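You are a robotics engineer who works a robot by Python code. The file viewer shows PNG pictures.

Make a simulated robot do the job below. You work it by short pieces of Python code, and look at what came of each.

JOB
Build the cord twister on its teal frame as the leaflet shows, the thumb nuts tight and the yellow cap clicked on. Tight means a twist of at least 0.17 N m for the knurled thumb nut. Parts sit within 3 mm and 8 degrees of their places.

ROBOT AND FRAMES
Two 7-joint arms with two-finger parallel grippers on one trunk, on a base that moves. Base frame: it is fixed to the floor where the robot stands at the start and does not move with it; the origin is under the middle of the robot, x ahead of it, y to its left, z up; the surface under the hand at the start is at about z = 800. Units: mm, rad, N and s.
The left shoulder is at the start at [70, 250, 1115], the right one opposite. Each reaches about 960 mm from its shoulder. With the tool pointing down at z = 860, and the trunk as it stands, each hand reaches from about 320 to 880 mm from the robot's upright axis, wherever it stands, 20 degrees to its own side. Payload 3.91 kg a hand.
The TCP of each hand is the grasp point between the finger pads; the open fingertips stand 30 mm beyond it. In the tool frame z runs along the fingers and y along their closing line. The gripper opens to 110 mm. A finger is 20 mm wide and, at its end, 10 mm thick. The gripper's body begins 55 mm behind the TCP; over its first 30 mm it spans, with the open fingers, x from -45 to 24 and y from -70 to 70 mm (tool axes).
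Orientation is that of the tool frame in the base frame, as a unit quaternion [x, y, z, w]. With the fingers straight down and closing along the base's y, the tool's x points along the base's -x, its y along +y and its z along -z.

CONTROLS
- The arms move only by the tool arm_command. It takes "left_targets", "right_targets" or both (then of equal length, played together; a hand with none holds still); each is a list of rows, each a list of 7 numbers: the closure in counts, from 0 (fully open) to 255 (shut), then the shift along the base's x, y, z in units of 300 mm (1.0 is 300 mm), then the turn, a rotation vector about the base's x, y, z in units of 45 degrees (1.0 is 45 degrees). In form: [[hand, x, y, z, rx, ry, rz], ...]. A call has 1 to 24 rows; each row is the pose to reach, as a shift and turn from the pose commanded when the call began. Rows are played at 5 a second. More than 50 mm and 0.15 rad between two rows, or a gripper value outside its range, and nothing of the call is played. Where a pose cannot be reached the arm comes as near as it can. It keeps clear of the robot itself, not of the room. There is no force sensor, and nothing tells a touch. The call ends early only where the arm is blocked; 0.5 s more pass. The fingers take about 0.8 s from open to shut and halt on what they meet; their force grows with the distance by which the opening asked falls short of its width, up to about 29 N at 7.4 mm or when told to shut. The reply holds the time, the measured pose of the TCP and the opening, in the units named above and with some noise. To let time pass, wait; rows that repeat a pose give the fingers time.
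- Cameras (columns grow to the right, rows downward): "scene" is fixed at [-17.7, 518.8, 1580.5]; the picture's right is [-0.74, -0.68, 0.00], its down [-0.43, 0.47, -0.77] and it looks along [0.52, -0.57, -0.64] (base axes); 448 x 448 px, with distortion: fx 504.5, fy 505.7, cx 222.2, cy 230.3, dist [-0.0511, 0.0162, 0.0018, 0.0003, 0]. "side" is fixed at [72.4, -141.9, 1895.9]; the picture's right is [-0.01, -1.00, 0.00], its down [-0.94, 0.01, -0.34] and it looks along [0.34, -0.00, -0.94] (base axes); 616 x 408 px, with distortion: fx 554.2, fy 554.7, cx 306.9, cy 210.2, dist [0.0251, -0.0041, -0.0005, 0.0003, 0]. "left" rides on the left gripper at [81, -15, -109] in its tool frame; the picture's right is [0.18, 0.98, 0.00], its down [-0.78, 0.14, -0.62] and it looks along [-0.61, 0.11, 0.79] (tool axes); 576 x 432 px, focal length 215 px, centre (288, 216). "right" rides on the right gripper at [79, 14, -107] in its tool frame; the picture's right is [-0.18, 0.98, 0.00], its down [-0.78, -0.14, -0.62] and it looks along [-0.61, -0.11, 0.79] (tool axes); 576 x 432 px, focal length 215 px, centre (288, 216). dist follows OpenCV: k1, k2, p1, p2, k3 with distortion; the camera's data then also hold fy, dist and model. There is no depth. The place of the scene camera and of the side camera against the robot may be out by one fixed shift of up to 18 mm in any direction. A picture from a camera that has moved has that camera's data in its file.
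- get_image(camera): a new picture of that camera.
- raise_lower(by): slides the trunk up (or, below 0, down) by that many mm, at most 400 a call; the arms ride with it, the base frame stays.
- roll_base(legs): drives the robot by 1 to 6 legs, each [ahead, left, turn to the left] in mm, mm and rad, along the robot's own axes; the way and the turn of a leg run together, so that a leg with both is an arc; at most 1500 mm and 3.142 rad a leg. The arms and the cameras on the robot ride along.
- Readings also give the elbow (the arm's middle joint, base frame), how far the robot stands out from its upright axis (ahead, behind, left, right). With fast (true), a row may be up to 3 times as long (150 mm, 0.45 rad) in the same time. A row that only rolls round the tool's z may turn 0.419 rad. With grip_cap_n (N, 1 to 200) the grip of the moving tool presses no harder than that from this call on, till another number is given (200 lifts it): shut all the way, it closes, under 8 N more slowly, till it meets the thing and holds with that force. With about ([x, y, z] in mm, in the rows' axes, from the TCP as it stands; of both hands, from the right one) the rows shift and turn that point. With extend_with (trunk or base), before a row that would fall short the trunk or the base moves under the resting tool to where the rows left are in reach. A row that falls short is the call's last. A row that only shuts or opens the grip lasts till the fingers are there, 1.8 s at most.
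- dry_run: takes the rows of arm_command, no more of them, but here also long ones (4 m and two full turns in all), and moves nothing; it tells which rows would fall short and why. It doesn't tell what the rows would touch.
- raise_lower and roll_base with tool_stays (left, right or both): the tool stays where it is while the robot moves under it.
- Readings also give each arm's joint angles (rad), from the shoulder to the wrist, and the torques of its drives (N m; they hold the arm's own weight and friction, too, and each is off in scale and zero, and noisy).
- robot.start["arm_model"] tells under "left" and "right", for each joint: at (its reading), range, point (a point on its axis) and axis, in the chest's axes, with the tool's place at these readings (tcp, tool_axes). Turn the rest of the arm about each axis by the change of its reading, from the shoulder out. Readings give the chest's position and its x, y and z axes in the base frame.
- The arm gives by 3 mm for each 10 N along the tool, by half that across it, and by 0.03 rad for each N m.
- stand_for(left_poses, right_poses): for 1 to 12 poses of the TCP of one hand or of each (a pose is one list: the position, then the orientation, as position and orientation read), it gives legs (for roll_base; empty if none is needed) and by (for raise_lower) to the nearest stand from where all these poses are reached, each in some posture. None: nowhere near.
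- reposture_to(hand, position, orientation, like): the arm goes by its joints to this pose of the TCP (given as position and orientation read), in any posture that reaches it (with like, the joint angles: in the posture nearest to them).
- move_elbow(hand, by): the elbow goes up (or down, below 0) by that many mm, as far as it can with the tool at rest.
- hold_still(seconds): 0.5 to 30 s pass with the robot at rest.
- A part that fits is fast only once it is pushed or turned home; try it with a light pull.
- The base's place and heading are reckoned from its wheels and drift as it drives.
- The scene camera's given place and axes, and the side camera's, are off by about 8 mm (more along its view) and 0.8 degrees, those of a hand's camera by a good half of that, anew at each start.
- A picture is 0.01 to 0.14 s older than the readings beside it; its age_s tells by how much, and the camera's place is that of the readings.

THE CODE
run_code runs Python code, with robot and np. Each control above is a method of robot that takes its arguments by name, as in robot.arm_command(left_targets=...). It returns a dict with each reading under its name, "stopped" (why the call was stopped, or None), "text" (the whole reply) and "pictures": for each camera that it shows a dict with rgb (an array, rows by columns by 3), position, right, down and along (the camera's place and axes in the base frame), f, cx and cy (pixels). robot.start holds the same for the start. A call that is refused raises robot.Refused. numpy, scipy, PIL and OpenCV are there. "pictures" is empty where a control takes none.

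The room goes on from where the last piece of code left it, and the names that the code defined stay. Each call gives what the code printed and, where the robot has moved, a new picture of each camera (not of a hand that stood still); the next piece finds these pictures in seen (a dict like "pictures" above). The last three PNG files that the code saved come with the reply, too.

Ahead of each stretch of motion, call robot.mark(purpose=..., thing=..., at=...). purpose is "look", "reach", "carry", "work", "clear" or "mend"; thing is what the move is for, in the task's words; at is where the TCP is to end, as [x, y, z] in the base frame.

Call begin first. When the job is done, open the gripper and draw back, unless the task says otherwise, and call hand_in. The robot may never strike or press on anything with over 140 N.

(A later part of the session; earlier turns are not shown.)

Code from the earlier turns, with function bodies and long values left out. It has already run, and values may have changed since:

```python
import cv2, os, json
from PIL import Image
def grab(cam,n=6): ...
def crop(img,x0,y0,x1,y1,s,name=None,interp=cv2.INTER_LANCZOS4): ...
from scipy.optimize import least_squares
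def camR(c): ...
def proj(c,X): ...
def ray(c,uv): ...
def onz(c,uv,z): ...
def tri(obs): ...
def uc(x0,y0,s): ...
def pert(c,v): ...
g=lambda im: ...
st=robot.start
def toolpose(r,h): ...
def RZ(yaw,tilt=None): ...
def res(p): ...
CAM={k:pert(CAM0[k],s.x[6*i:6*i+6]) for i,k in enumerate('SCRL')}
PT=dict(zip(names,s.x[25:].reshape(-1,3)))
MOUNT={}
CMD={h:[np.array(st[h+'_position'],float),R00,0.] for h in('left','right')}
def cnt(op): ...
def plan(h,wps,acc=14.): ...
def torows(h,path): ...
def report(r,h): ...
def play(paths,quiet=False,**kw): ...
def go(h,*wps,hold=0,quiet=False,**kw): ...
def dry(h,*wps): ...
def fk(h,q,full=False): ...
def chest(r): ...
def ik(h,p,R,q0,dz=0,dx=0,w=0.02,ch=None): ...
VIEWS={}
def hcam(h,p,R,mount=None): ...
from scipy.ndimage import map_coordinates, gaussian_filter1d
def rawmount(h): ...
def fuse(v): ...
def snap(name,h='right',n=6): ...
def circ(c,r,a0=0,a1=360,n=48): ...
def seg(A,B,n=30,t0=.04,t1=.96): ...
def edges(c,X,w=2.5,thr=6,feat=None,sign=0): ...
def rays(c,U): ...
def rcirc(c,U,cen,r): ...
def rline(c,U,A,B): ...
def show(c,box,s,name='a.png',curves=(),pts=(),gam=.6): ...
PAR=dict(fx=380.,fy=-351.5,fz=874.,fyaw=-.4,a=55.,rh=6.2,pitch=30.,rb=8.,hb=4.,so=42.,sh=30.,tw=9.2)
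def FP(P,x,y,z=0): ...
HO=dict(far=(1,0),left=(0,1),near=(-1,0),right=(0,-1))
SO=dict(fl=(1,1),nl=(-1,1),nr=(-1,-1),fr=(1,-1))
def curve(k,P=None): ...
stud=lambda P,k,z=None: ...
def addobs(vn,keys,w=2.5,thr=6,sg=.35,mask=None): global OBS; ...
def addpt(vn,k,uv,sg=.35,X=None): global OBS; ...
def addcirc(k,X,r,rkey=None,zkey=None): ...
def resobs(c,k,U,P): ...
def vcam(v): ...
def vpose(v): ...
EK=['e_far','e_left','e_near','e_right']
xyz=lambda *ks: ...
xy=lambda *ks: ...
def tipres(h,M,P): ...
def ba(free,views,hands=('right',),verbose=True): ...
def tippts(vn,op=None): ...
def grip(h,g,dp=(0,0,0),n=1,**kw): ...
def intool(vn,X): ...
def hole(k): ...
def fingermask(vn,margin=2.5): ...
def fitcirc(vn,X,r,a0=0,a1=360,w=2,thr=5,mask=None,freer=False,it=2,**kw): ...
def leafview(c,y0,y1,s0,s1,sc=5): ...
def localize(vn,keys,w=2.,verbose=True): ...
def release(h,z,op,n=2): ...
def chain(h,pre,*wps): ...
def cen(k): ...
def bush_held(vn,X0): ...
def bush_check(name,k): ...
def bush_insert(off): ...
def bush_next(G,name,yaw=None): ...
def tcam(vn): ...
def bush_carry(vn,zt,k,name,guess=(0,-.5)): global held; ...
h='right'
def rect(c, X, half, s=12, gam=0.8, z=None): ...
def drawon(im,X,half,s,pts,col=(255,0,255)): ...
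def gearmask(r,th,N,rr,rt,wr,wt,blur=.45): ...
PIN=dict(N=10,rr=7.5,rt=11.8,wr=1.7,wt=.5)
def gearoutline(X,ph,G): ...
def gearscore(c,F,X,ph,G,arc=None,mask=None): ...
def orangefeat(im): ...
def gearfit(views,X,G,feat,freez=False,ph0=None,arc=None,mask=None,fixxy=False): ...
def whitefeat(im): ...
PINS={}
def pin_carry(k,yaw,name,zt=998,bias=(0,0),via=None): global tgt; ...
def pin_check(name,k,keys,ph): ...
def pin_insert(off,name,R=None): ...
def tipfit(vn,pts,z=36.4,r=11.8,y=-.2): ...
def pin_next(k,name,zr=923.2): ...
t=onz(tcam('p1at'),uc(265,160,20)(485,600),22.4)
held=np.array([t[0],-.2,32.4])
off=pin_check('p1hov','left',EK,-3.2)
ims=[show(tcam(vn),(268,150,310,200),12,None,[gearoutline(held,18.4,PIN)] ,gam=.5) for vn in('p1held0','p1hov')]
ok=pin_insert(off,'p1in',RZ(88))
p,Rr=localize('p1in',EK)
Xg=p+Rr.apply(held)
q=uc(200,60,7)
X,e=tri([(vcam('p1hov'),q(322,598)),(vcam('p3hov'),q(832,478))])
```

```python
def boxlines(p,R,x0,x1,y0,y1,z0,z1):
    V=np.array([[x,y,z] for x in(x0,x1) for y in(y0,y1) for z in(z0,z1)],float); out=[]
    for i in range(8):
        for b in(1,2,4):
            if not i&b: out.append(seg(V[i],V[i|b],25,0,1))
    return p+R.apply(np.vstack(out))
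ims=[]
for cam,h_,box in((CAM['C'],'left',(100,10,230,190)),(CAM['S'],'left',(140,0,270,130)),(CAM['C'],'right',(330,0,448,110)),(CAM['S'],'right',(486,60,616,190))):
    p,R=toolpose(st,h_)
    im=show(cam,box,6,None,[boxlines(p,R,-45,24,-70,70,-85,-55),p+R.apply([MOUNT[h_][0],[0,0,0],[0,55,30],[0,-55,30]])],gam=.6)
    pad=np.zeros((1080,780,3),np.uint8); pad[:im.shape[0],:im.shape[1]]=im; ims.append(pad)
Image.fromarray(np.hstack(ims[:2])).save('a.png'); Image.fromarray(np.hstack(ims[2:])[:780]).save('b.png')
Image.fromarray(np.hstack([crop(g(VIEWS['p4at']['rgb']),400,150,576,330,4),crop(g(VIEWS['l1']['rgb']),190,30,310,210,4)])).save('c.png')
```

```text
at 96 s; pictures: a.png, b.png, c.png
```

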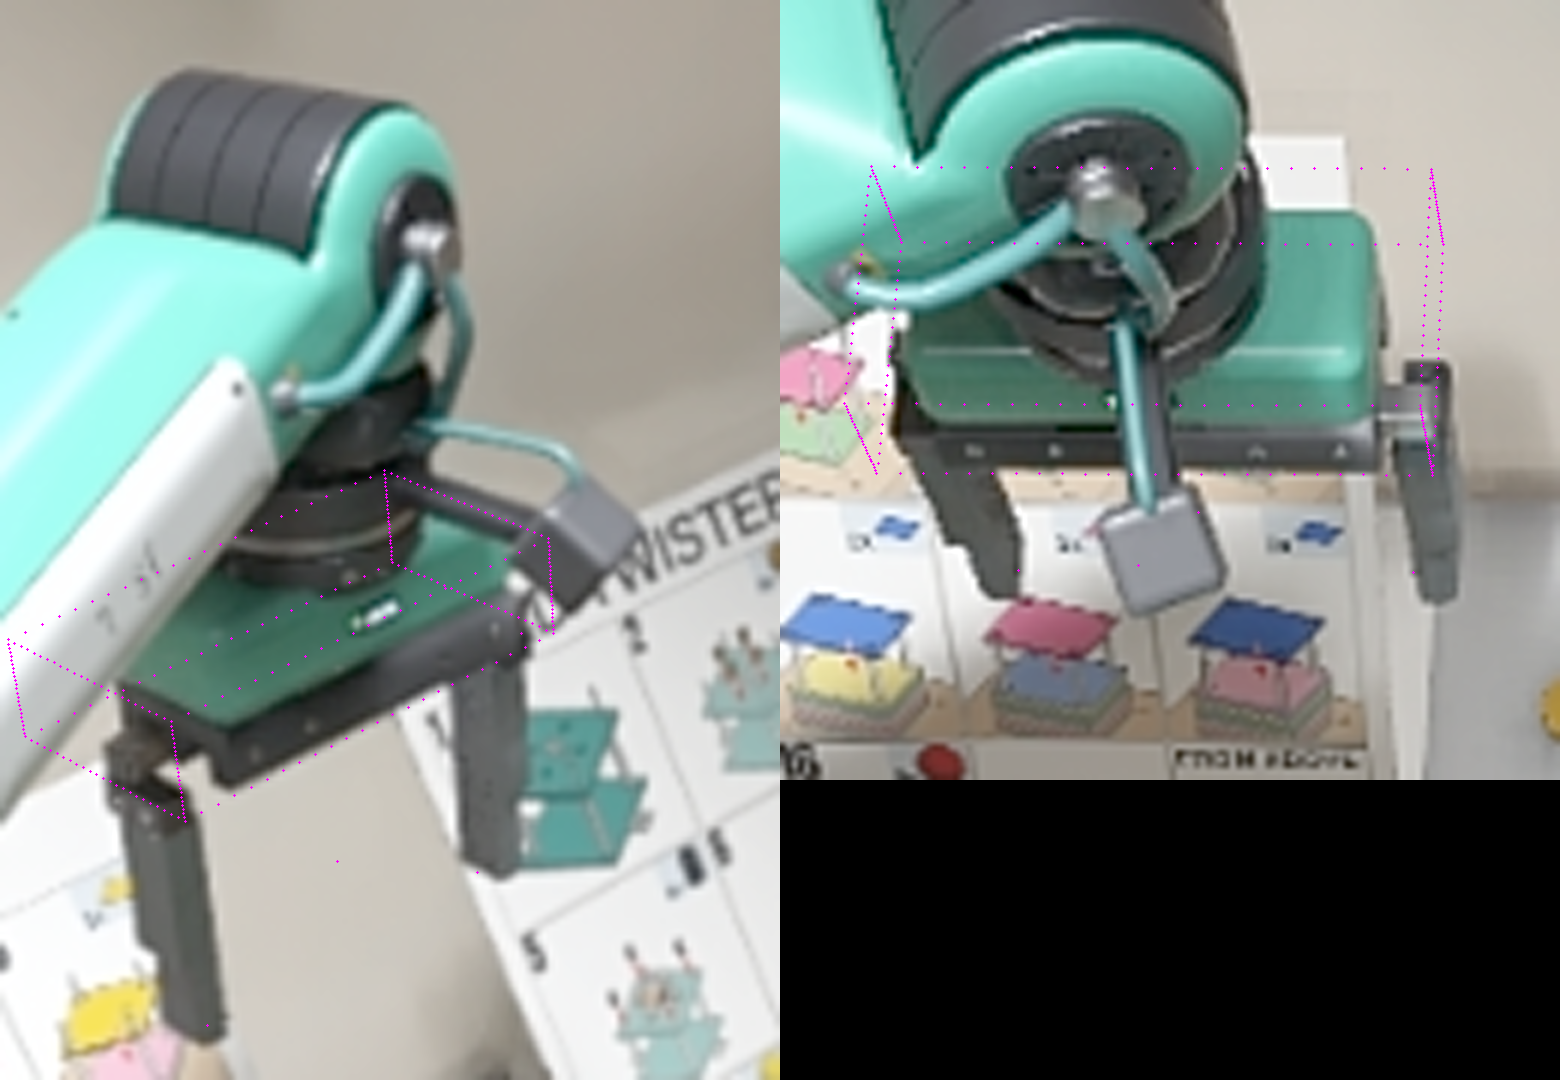

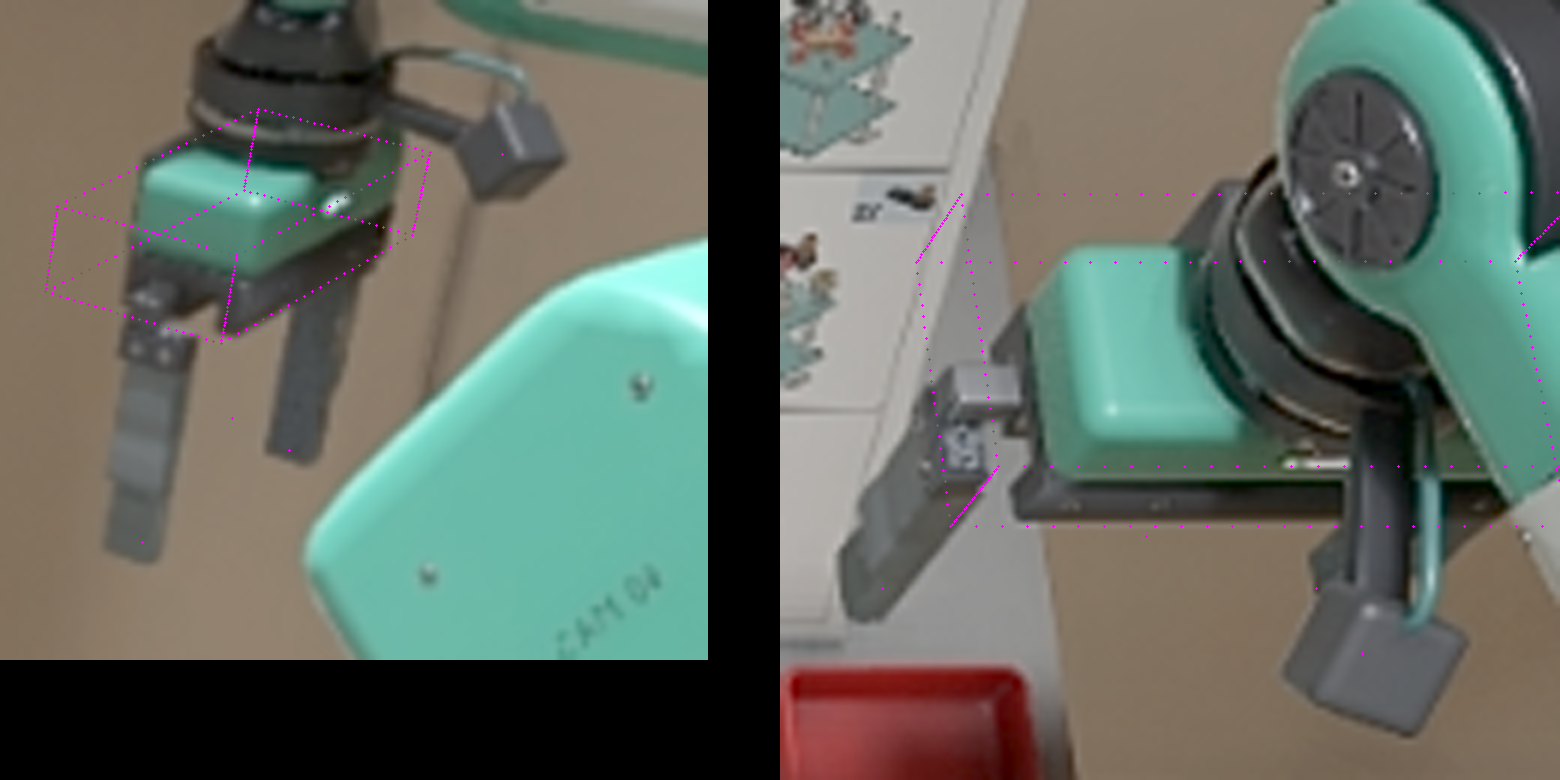

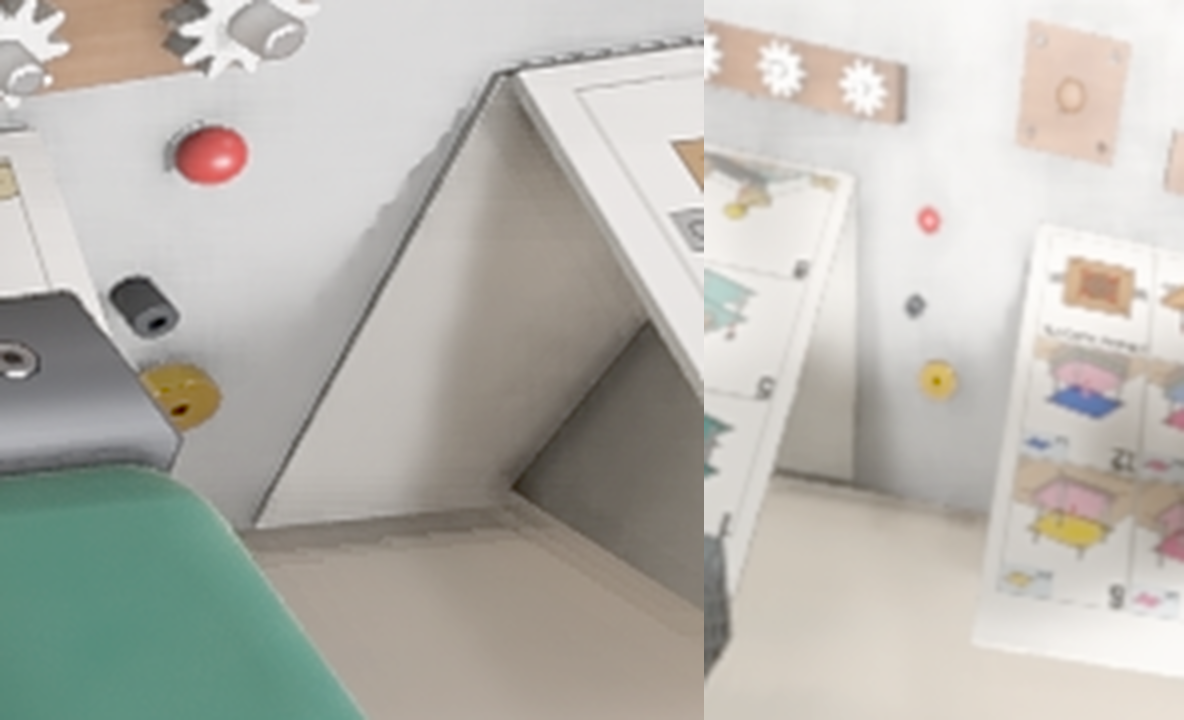

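```python
def darkblob(vn,X,rad=2.6):
    c=vcam(vn); u=proj(c,X)[0]; im=cv2.GaussianBlur(c['rgb'].astype(np.float32).sum(2),(0,0),.6)
    for it in range(3):
        d=np.array([[a,b] for a in np.arange(-1.5,1.51,.125) for b in np.arange(-1.5,1.51,.125)])
        ring=proj(c,circ(X,rad*1.75,n=16))-proj(c,X); inner=np.vstack([proj(c,circ(X,rad*.55,n=8))-proj(c,X),[[0,0]]])
        f=lambda P:map_coordinates(im,P.reshape(-1,2)[:,::-1].T,order=1).reshape(len(d),-1).mean(1)
        s=f(u+d[:,None]+ring[None])-f(u+d[:,None]+inner[None]); u=u+d[np.argmax(s)]
    return u
def multi(name,X,views,rad=2.6,w=14,R=6.2):
    U=[darkblob(vn,X,rad) for vn in views]; X,e=tri([(vcam(vn),u) for vn,u in zip(views,U)]); print(name,X,np.array(e).ravel())
    ims=[]
    for vn in views:
        c=vcam(vn); u=proj(c,X-[0,0,6])[0]; x0=int(np.clip(round(u[0])-w,0,576-2*w)); y0=int(max(0,round(u[1])-w))
        ims.append(cv2.resize(show(c,(x0,y0,x0+2*w,y0+2*w),8,None,[circ(X,R,n=20),circ([X[0],X[1],797],R,n=20),[X]]),(240,240)))
    while len(ims)<6: ims.append(np.zeros((240,240,3),np.uint8))
    return X,np.hstack(ims[:6])
spA,i1=multi('spA',np.array([499.5,-339,813.5]),['sunpre','p3hov','p3in','p1hov','p1in','b0hov'])
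spB,i2=multi('spB',np.array([376.1,-210.6,813.5]),['b3pre','b0hov','b0in','p4hov','p2in','sunin'])
nutA,i3=multi('nutA',np.array([458,-218,812]),['b0hov','b2hov','p4hov','p4in','p2in','p4at'],2.2,20,13)
nutB,i4=multi('nutB',np.array([412,-130,812]),['w0','p4hov','p2hov','p2in','sunin','b0at'],2.2,22,13)
Image.fromarray(np.vstack([i1,i2,i3,i4])).save('a.png')
```

```text
spA [ 499.1  -338.91  815.43] [ 0.7  0.6 -0.2  0.4  0.4 -0.2  0.  -0.1  0.3  0.2 -0.1 -0.6]
spB [ 375.75 -211.45  817.03] [ 0.2 -0.  -0.  -0.2  0.1 -0.1  0.1 -0.2 -0.1  0.2  0.1  0.3]
nutA [ 457.19 -218.15  813.46] [-1.5  0.4  0.4 -0.1  0.  -0.4  0.4 -0.4  0.   0.1  0.7 -0.8]
nutB [ 411.53 -130.26  812.43] [-0.2  0.1 -0.1 -0.2 -0.  -0.1  0.2 -0.1  0.1 -0.  -0.   0.3]
at 96 s; pictures: a.png
```

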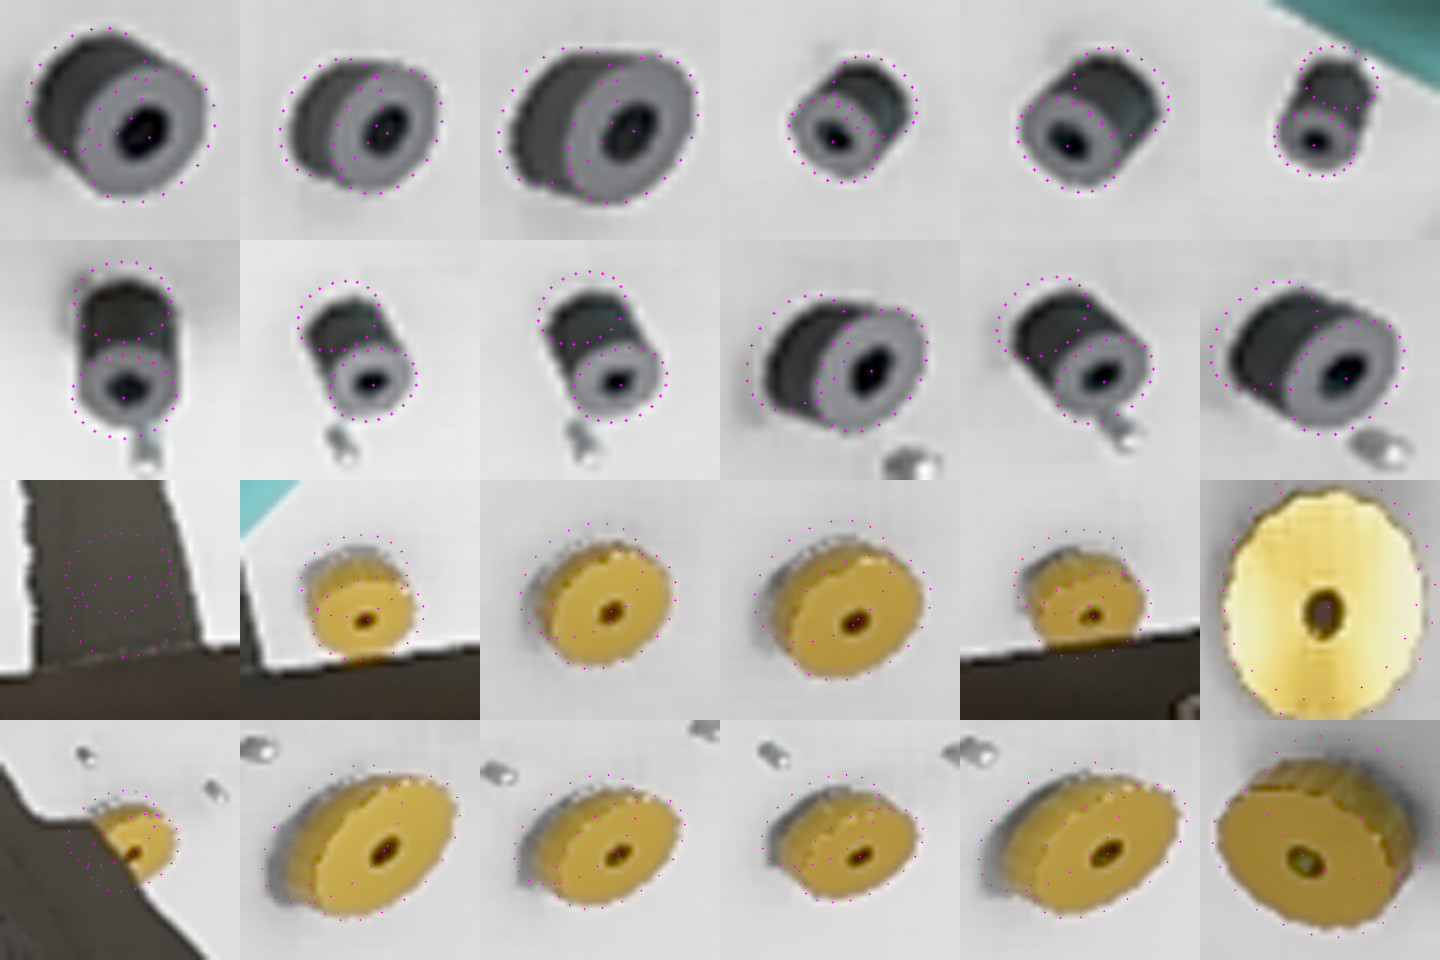

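```python
h='right'; p0=CMD[h][0].copy()
robot.mark(purpose='clear',thing='white hook gear',at=[round(p0[0],1),round(p0[1],1),923.5])
play({h:release(h,923.3,20,1)},quiet=True)
G=np.array([499.1,-338.9,836.8])
robot.mark(purpose='reach',thing='black spacer',at=G.round(1).tolist())
go(h,dict(p=[p0[0],p0[1],945],v=25,r=3),dict(p=[p0[0],p0[1],975],r=14),dict(p=[G[0],G[1],962],R=RZ(45),g=cnt(22),r=35),dict(p=G+[0,0,25],r=3),dict(p=G,v=12))
def sp_at(name,h='right',ztop=815.4):
    snap(name,h); zt=(CMD[h][0][2]*2+VIEWS[name]['p'][2])/3-ztop; c=tcam(name)
    X,r,U=fitcirc(c,[0,0,zt],6,w=3,mask=fingermask(name,.5),it=3); X2,r2,U2=fitcirc(c,X,2.7,w=1.5,freer=True)
    print('outer',X,'bore',X2,r2); u=proj(c,[0,0,zt+4])[0]
    show(c,(u[0]-25,u[1]-25,u[0]+25,u[1]+25),20,'a.png',[circ(X,6),circ(X+[0,0,17],6)],[U,U2],gam=.5); return X,X2
X,X2=sp_at('spAat')
```

```text
r t 99.5 pos [ 499.4 -339.   835.3] err [ 0.3 -0.1 -1.5] rot err [-0.09  0.21  0.28] open 21.4 stop None
outer [ 0.74  0.66 21.05] bore [ 0.38  0.6  21.05] 2.576926389539763
at 100 s; pictures: scene, right, side, a.png
```

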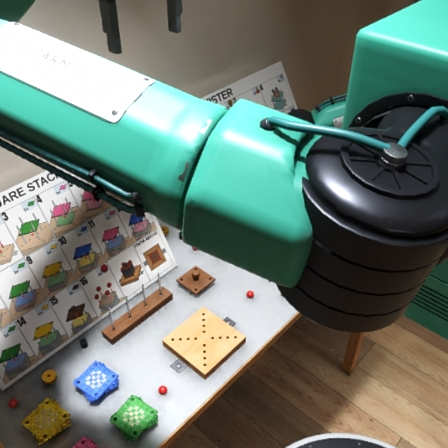

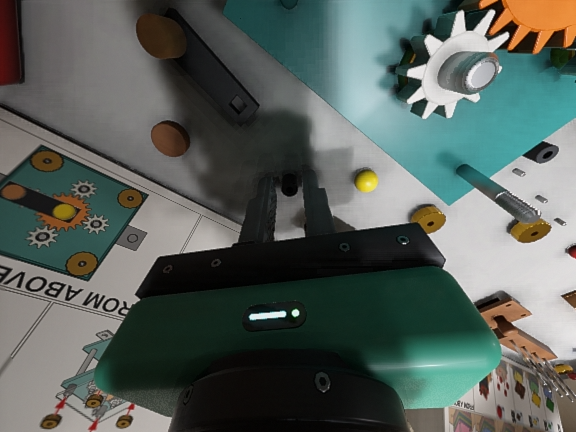

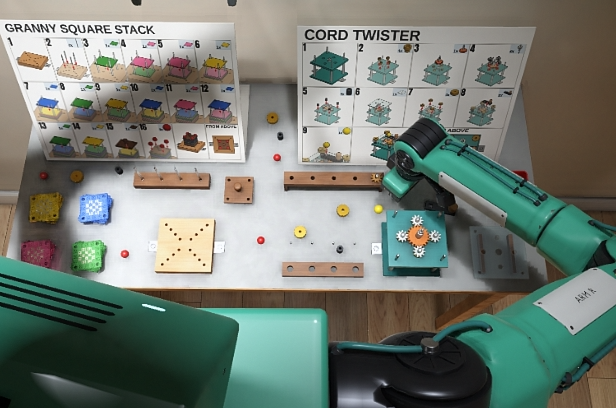

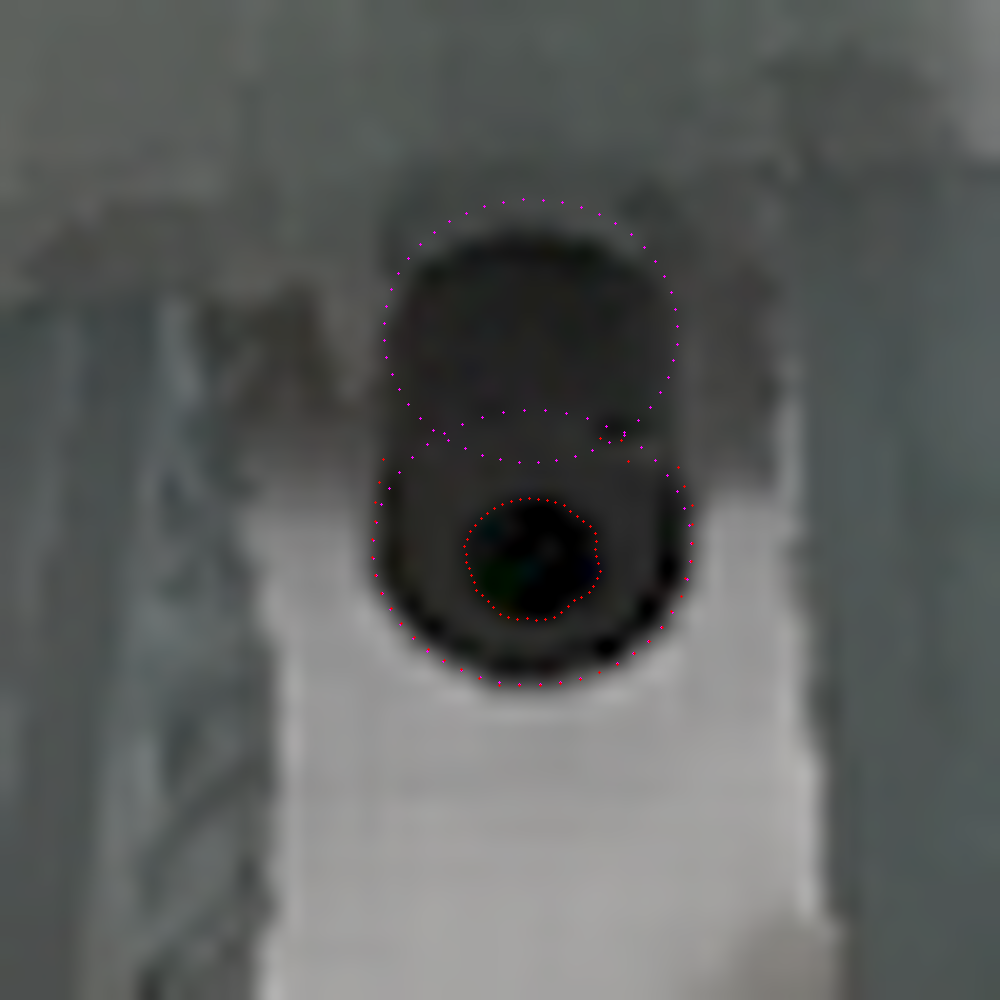

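```python
localize('spAat',['e_far','e_left'],w=3)
def cylfit(views,X,zb,r,w=2,show_=True,verbose=True):
    X=np.array(X,float)
    for it in range(3):
        E=[]
        for vn in views:
            c=vcam(vn); m=fingermask(vn,1); d=X[:2]-c['position'][:2]; a=np.degrees(np.arctan2(d[1],d[0]))
            U1=edges(c,circ(X,r,a-80,a+80,24),w if it==0 else 1.2); U2=edges(c,circ([X[0],X[1],zb],r,a+100,a+260,24),w if it==0 else 1.2)
            U3=edges(c,circ(X,2.6,n=20),1.2)
            E.append((c,U1[m(U1)],U2[m(U2)],U3[m(U3)]))
        def f(v): return np.concatenate([np.r_[rcirc(c,U1,v[:3],v[4]),rcirc(c,U2,np.r_[v[:2],v[3]],v[4]),rcirc(c,U3,v[:3],v[5])] for c,U1,U2,U3 in E])
        s=least_squares(f,np.r_[X,zb,r,2.6],loss='cauchy',f_scale=.3); X=s.x[:3]; zb=s.x[3]; r=s.x[4]
    if verbose: print(s.x,np.median(np.abs(s.fun)))
    return s.x
cA=cylfit(['sunpre','p3hov','p3in','p1hov','p1in','b0hov','spAat'],[499.1,-338.9,815],799,6)
cB=cylfit(['b3pre','b0hov','b0in','p4hov','p4in','p2in','sunin','b1hov','b2hov'],[375.9,-211.2,816],799,6)
print(intool('spAat',cA[:3]))
c=vcam('spAat')
show(c,(370,0,576,260),5,'a.png',[circ(stud(PAR,'fl',z),2.5,n=20) for z in(0,20,30)]+[curve(k) for k in EK]+[gearoutline(hole('far')+[0,0,14],16,PIN),circ(hole('far')+[0,0,23],4)],gam=.8)
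```

```text
spAat pose [ 499.38 -339.35  835.92] d [0.21 0.13 0.16] vs cmd [ 0.28 -0.45 -0.88] sd [0.06 0.42 0.37] [('e_far', 49), ('e_left', 16)]
[ 499.22 -339.09  814.01  800.09    6.16    2.35] 0.17886254410223934
[ 376.52 -210.16  813.84  799.8     6.09    2.11] 0.1646473309154407
[-0.17  0.29 21.91]
at 100 s; pictures: a.png
```

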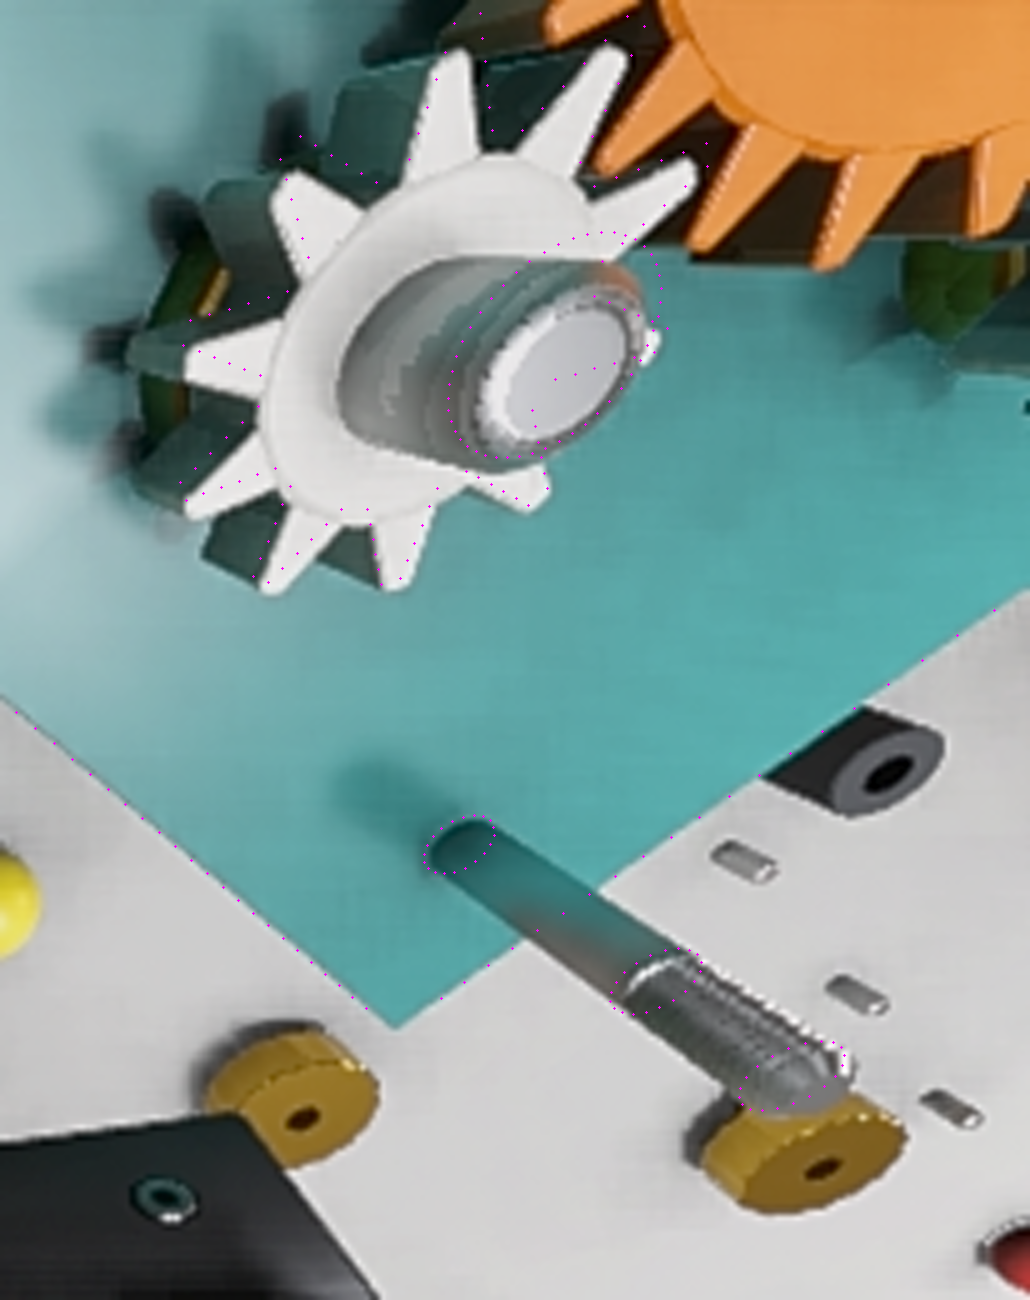

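```python
def sp_hover(name,k,keys,h='right'):
    snap(name,h); p,R=localize(name,keys); c=tcam(name)
    X2,r2,U2=fitcirc(c,held,2.6,w=1.5,freer=True); X1,r1,U1=fitcirc(c,held,6,w=1.5,mask=fingermask(name,.5))
    print('held',held,'bore',X2,round(r2,2),'outer',X1)
    B=p+R.apply(held+[0,0,16]); off=(stud(PAR,k)-B); print('off',off,'by bore',stud(PAR,k)-(p+R.apply(X2+[0,0,16])))
    u=proj(c,held+[0,0,16])[0]
    a=show(vcam(name),(round(u[0])-22,round(u[1])-28,round(u[0])+22,round(u[1])+28),16,None,[circ(stud(PAR,k,z),2.5,n=20) for z in(0,30)]+[circ(B,6),circ(p+R.apply(held),6)],[U2],gam=.5)
    b=show(vcam(name),(176,40,400,264),4,None,[curve(x) for x in keys]+[circ(stud(PAR,kk,z),2.5,n=12) for z in(0,30) for kk in SO],gam=.6)
    Image.fromarray(np.hstack([a,b])).save('a.png'); return off[:2]
def sp_carry(k,yaw,zt=964,h='right'):
    p0=CMD[h][0].copy(); R=RZ(yaw); tgt=stud(PAR,k)+[0,0,3+16]-R.apply(held)
    robot.mark(purpose='carry',thing='black spacer',at=(tgt-[0,0,33]).round(1).tolist())
    go(h,dict(p=p0+[0,0,12],v=14,r=3),dict(p=[p0[0],p0[1],zt+8],r=35),dict(p=[tgt[0],tgt[1],zt],R=R,r=12),dict(p=tgt,v=14))
held=np.array([.05,-.2,21.4])
grip('right',255,dp=CMD[h][1].apply([0,.6,0]),n=3)
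sp_carry('fr',45)
off=sp_hover('spAhov','fr',EK)
```

```text
r t 100.5 pos [ 497.4 -340.   836.4] err [-1.28 -1.52 -0.4 ] rot err [-0.09  0.21 -0.23] open 11.2 stop None
r t 102.5 pos [ 420.9 -395.2  945.2] err [-0.07 -1.39 -1.59] rot err [-0.09  0.21 -0.23] open 11.2 stop None
spAhov pose [ 420.66 -394.81  945.9 ] d [ 0.35  0.29 -0.15] vs cmd [-0.32 -1.   -0.89] sd [0.1  0.12 0.21] [('e_far', 19), ('e_left', 49), ('e_near', 50), ('e_right', 39)]
held [ 0.05 -0.2  21.4 ] bore [ 0.4  -0.31 21.4 ] 2.66 outer [ 0.98  0.2  21.4 ]
off [ 0.45  1.04 -2.11] by bore [ 0.62  1.36 -2.11]
at 103 s; pictures: scene, right, side, a.png
```

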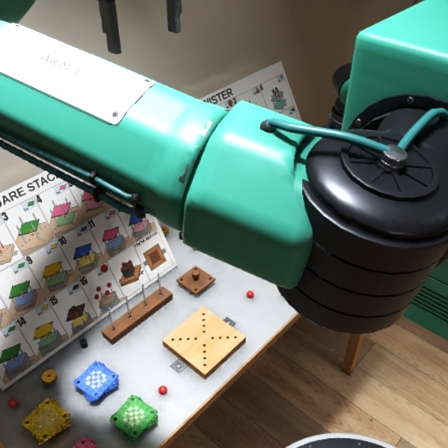

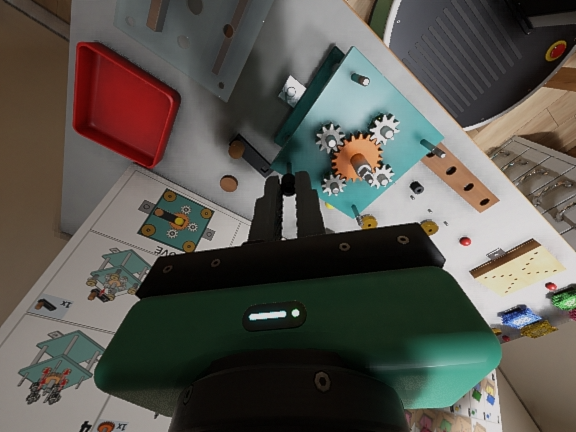

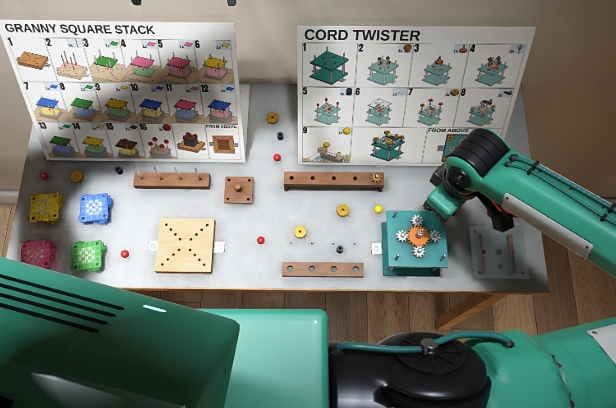

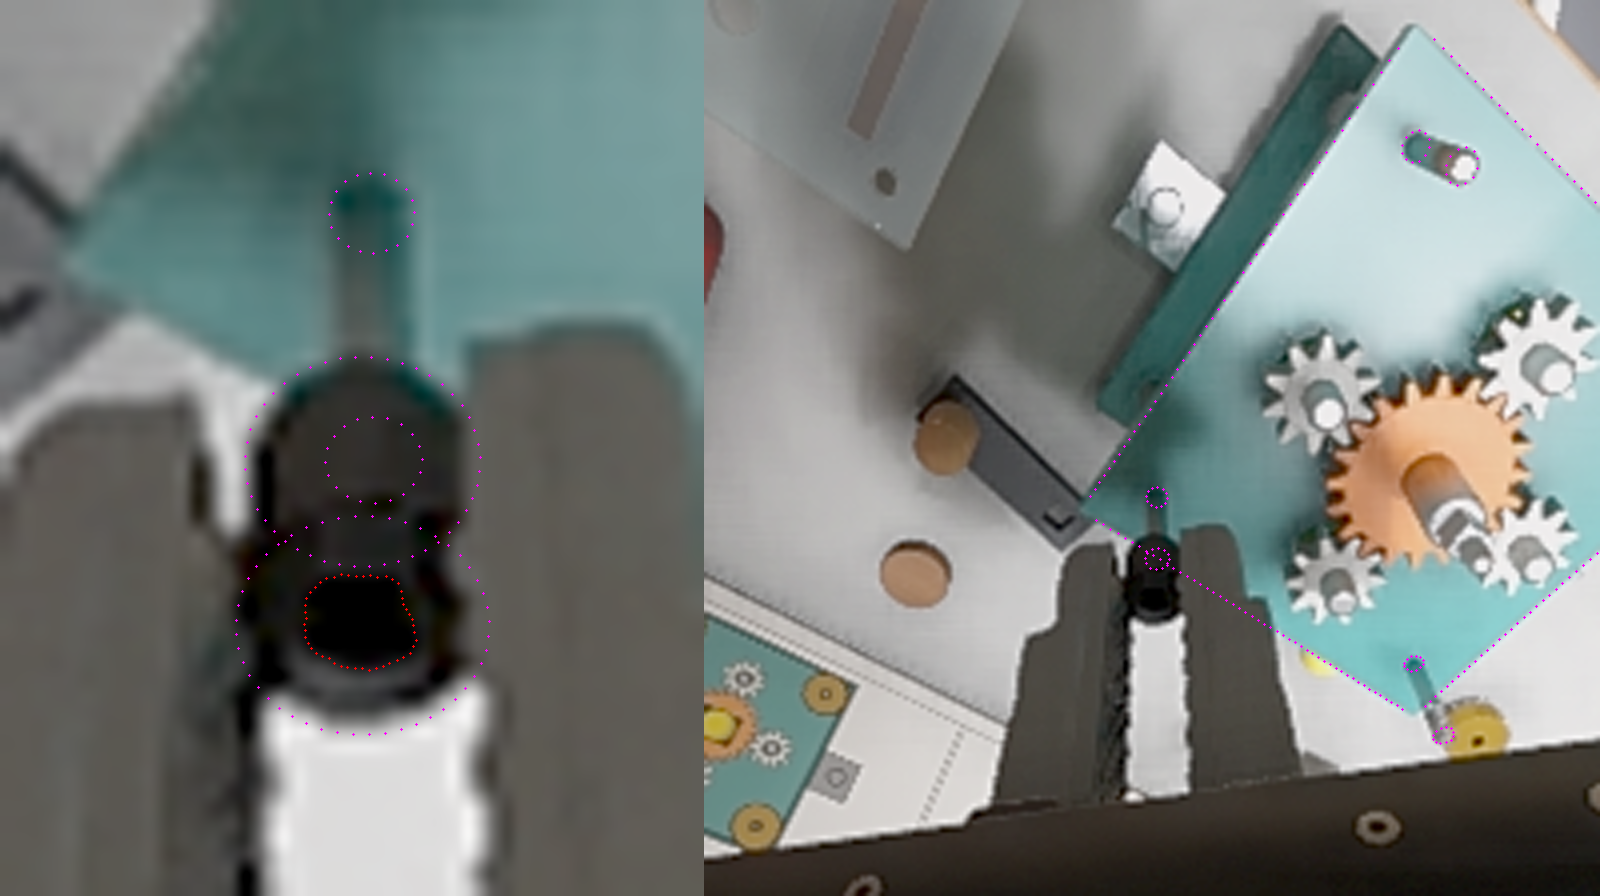

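```python
def sp_insert(off,h='right',R=None):
    c0=CMD[h][0]+[off[0],off[1],0]; zs=PAR['fz']+16+held[2]
    r=go(h,dict(p=[c0[0],c0[1],c0[2]-.5],v=3,r=.5),dict(p=[c0[0],c0[1],c0[2]-9],v=4))
    if r[h+'_position'][2]-CMD[h][0][2]>2.2: print('resists'); return False
    r=go(h,dict(p=[c0[0],c0[1],zs-1.5],v=8)); print('seat',zs); return abs(r[h+'_position'][2]-zs)<2.5
ok=sp_insert([.6,1.3]); snap('spAin'); p,R=localize('spAin',EK); print(ok,p+R.apply(held)-stud(PAR,'fr',0))
```

```text
r t 103.4 pos [ 422.1 -393.3  937.6] err [ 0.53 -0.79 -0.19] rot err [-0.09  0.21 -0.23] open 11.2 stop None
r t 104.7 pos [ 420.8 -393.7  914.9] err [-0.77 -1.19  2.61] rot err [-0.19  0.17 -0.23] open 11.2 stop None
seat 913.7865389519363
spAin pose [ 421.28 -393.77  914.28] d [ 0.46  0.04 -0.21] vs cmd [-0.29 -1.25  1.99] sd [0.08 0.11 0.17] [('e_far', 7), ('e_left', 40), ('e_near', 50), ('e_right', 46)]
True [ 0.24 -0.   16.49]
at 105 s; pictures: scene, right, side
```

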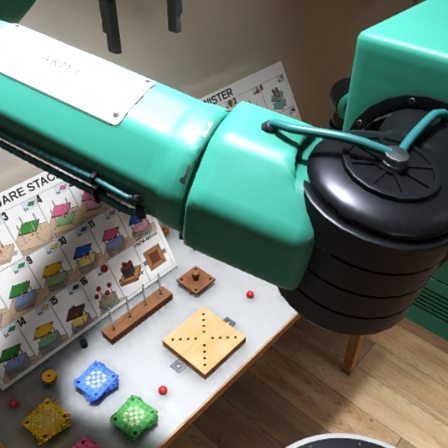

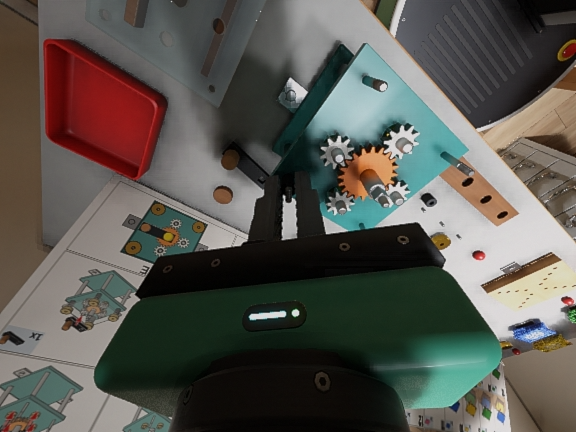

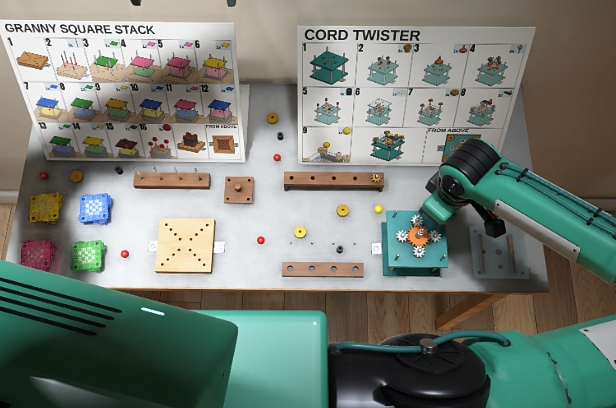

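```python
p0=CMD[h][0].copy()
robot.mark(purpose='clear',thing='black spacer',at=[round(p0[0],1),round(p0[1],1),914.5])
play({h:release(h,914.6,22,1)},quiet=True)
G=np.array([376.4,-210.5,836.8])
robot.mark(purpose='reach',thing='black spacer',at=G.round(1).tolist())
go(h,dict(p=[p0[0],p0[1],940],v=25,r=3),dict(p=[p0[0],p0[1],974],r=15),dict(p=[G[0],G[1],965],r=45),dict(p=G+[0,0,25],r=3),dict(p=G,v=12))
X,X2=sp_at('spBat',ztop=814.7)
```

```text
r t 108.2 pos [ 376.2 -210.4  837.6] err [-0.2  0.1  0.8] rot err [ 0.21  0.09 -0.23] open 22.1 stop None
outer [ 1.09  0.39 22.43] bore [ 0.59  0.11 22.43] 2.508135332490125
at 108 s; pictures: scene, right, side, a.png
```

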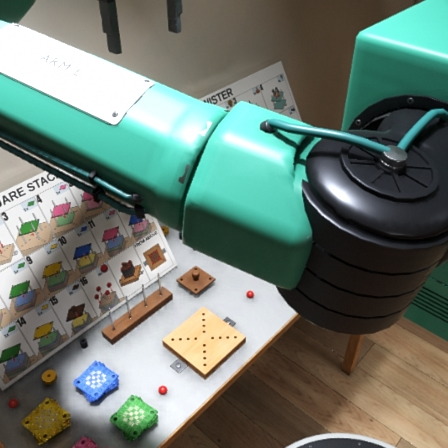

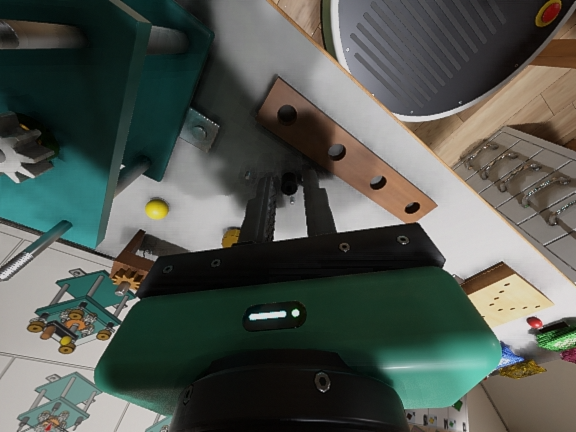

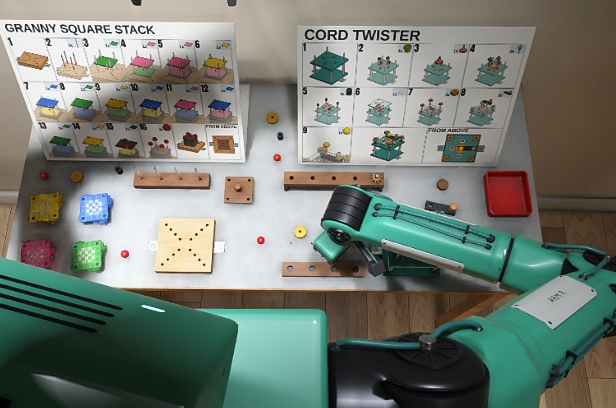

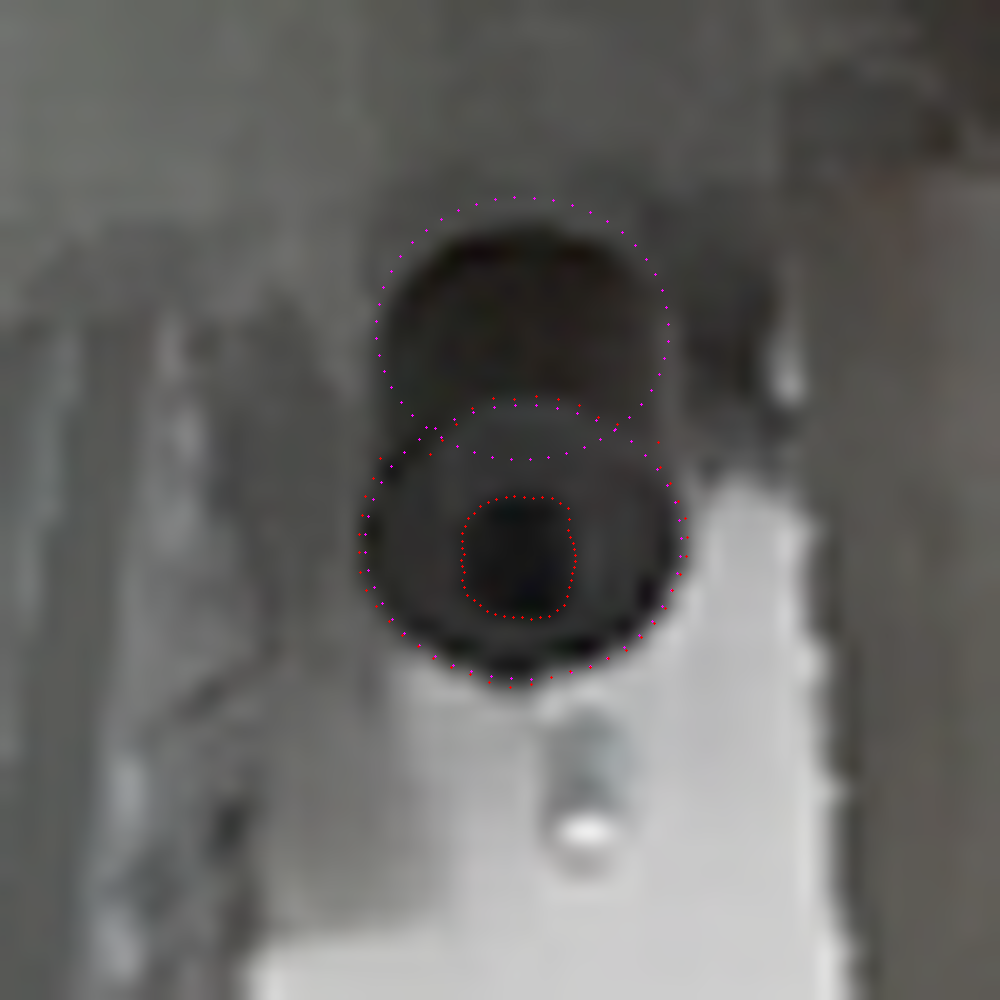

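```python
p,R=localize('spBat',['e_near','e_left','e_far'],w=3)
zt=p[2]-814.6; held=np.array([.59+(zt-22.43)*-.57*-1*-1*-1*0+.1,-.2,zt]); 
X2,_,_=fitcirc(tcam('spBat'),[.6,.1,zt],2.6,w=1.5,freer=True); held=np.array([X2[0]+.1,-.2,zt]); print(held)
grip('right',255,dp=CMD[h][1].apply([0,.35,0]),n=3)
sp_carry('nr',45,zt=966)
off=sp_hover('spBhov','nr',EK)
```

```text
spBat pose [ 376.35 -210.78  837.3 ] d [-0.29  0.03 -0.48] vs cmd [-0.05 -0.28  0.5 ] sd [0.46 0.14 0.29] [('e_left', 49), ('e_far', 14)]
[ 0.52 -0.2  22.7 ]
r t 109.1 pos [ 376.4 -210.3  837.7] err [ 0.25 -0.05  0.9 ] rot err [ 0.21  0.09 -0.23] open 11.3 stop None
r t 111.8 pos [ 336.5 -392.8  949.6] err [-0.81  0.12  1.51] rot err [ 0.32  0.13 -0.18] open 11.3 stop None
spBhov pose [ 337.78 -392.87  948.23] d [ 0.83 -0.24 -0.77] vs cmd [0.47 0.05 0.14] sd [0.17 0.23 0.35] [('e_left', 22), ('e_near', 50), ('e_right', 43)]
held [ 0.52 -0.2  22.7 ] bore [ 0.5  -0.05 22.7 ] 2.6 outer [ 0.5  -0.08 22.7 ]
off [-0.43 -0.26 -3.14] by bore [-0.34 -0.38 -3.14]
at 112 s; pictures: scene, right, side, a.png
```

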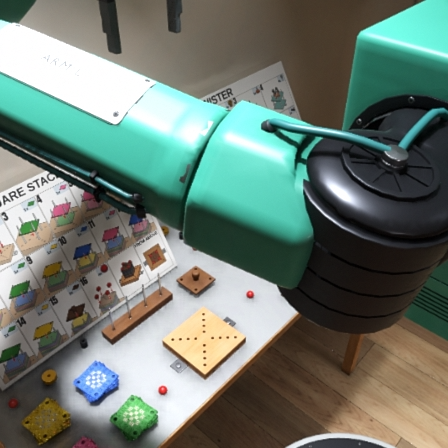

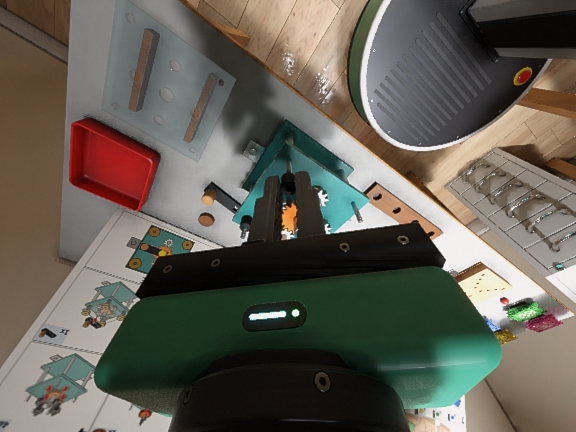

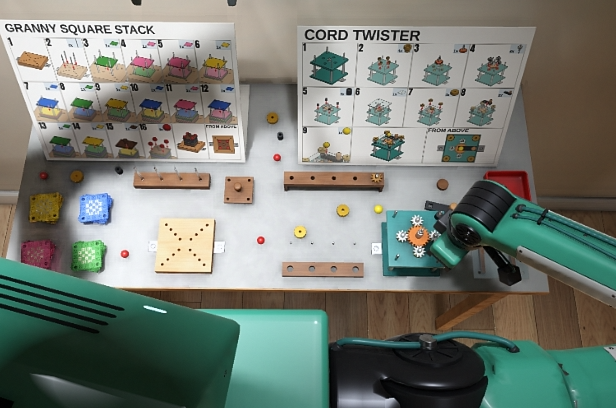

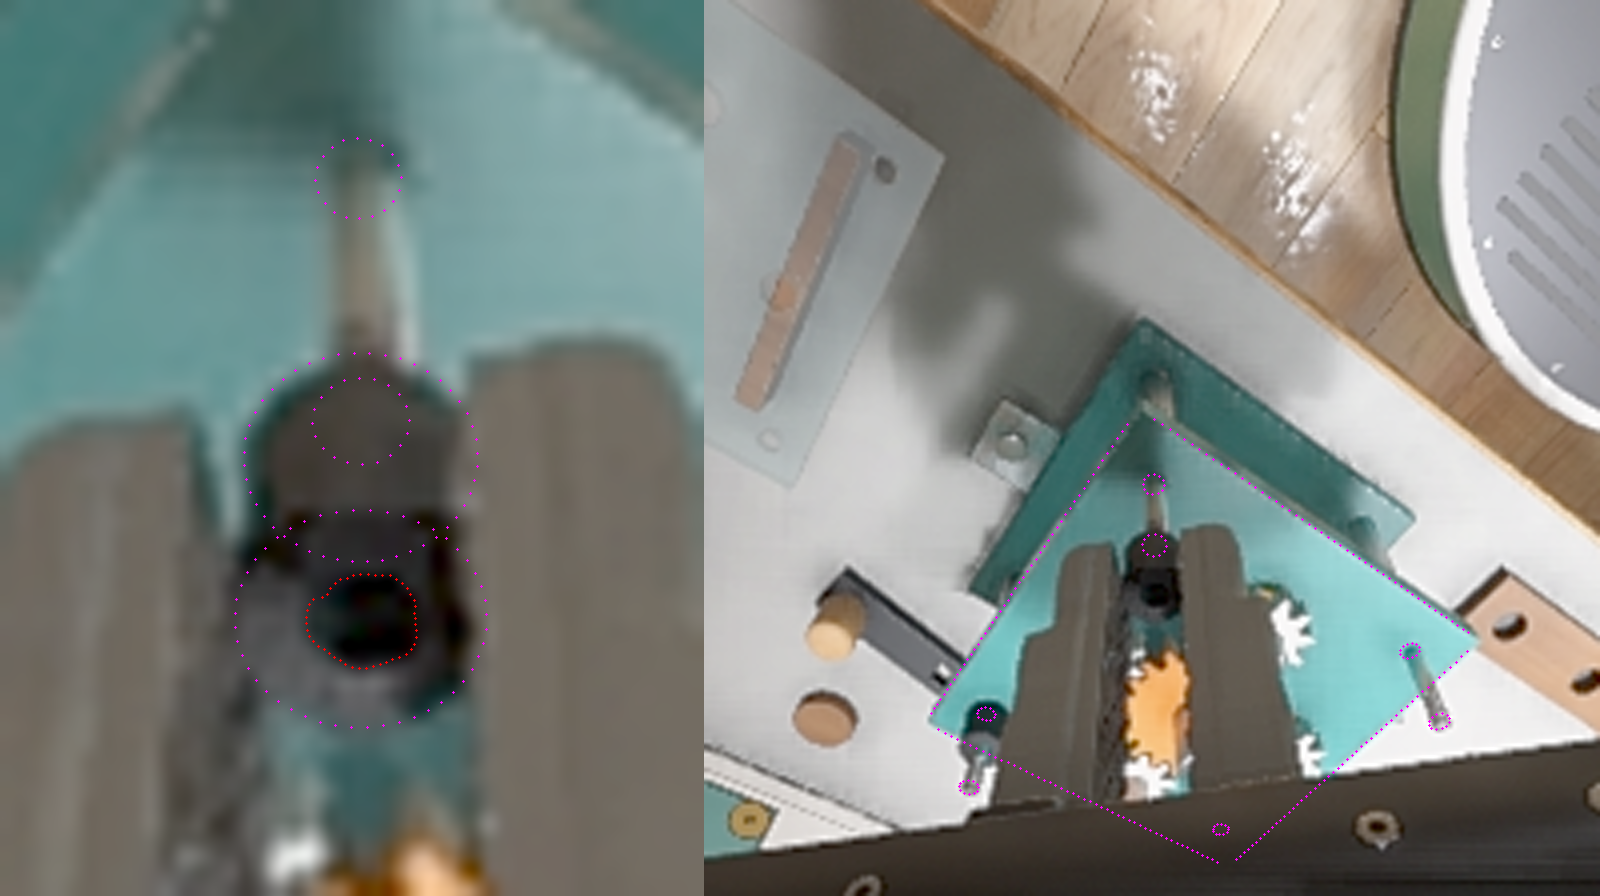

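```python
ok=sp_insert([-.55,.2]); snap('spBin'); p,R=localize('spBin',EK); print(ok,p+R.apply(held)-stud(PAR,'nr',0))
# leaflet edges and far parts
ims=[]
for vn,box in(('p4at',(400,150,576,326)),('p2at',(400,150,576,326)),('p1at',(340,150,516,326)),('sunhov',(400,170,576,346)),('p4hov',(400,150,576,326)),('p2hov',(400,170,576,346))):
    c=vcam(vn); ims.append(show(c,box,3,None,[seg(PT['leaf_bl'],PT['leaf_tl'],30,0,1),seg(PT['gleaf_br'],PT['gleaf_br']+PT['leaf_tl']-PT['leaf_bl'],30,0,1),[PT['spC'],PT['nutC']]],gam=.7))
Image.fromarray(np.vstack([np.hstack(ims[:3]),np.hstack(ims[3:])])).save('a.png')
```

```text
r t 112.6 pos [ 335.6 -391.6  939.3] err [-1.16  1.12  0.21] rot err [ 0.26 -0.02 -0.18] open 11.3 stop None
r t 113.7 pos [ 336.4 -394.5  914.5] err [-0.36 -1.78  0.91] rot err [ 0.26 -0.02 -0.23] open 11.4 stop None
seat 915.0904317494902
spBin pose [ 336.92 -394.04  915.05] d [0.46 0.19 0.21] vs cmd [ 0.16 -1.32  1.46] sd [0.22 0.18 0.51] [('e_near', 40), ('e_right', 15)]
True [-0.39 -1.02 15.96]
at 114 s; pictures: scene, right, side, a.png
```

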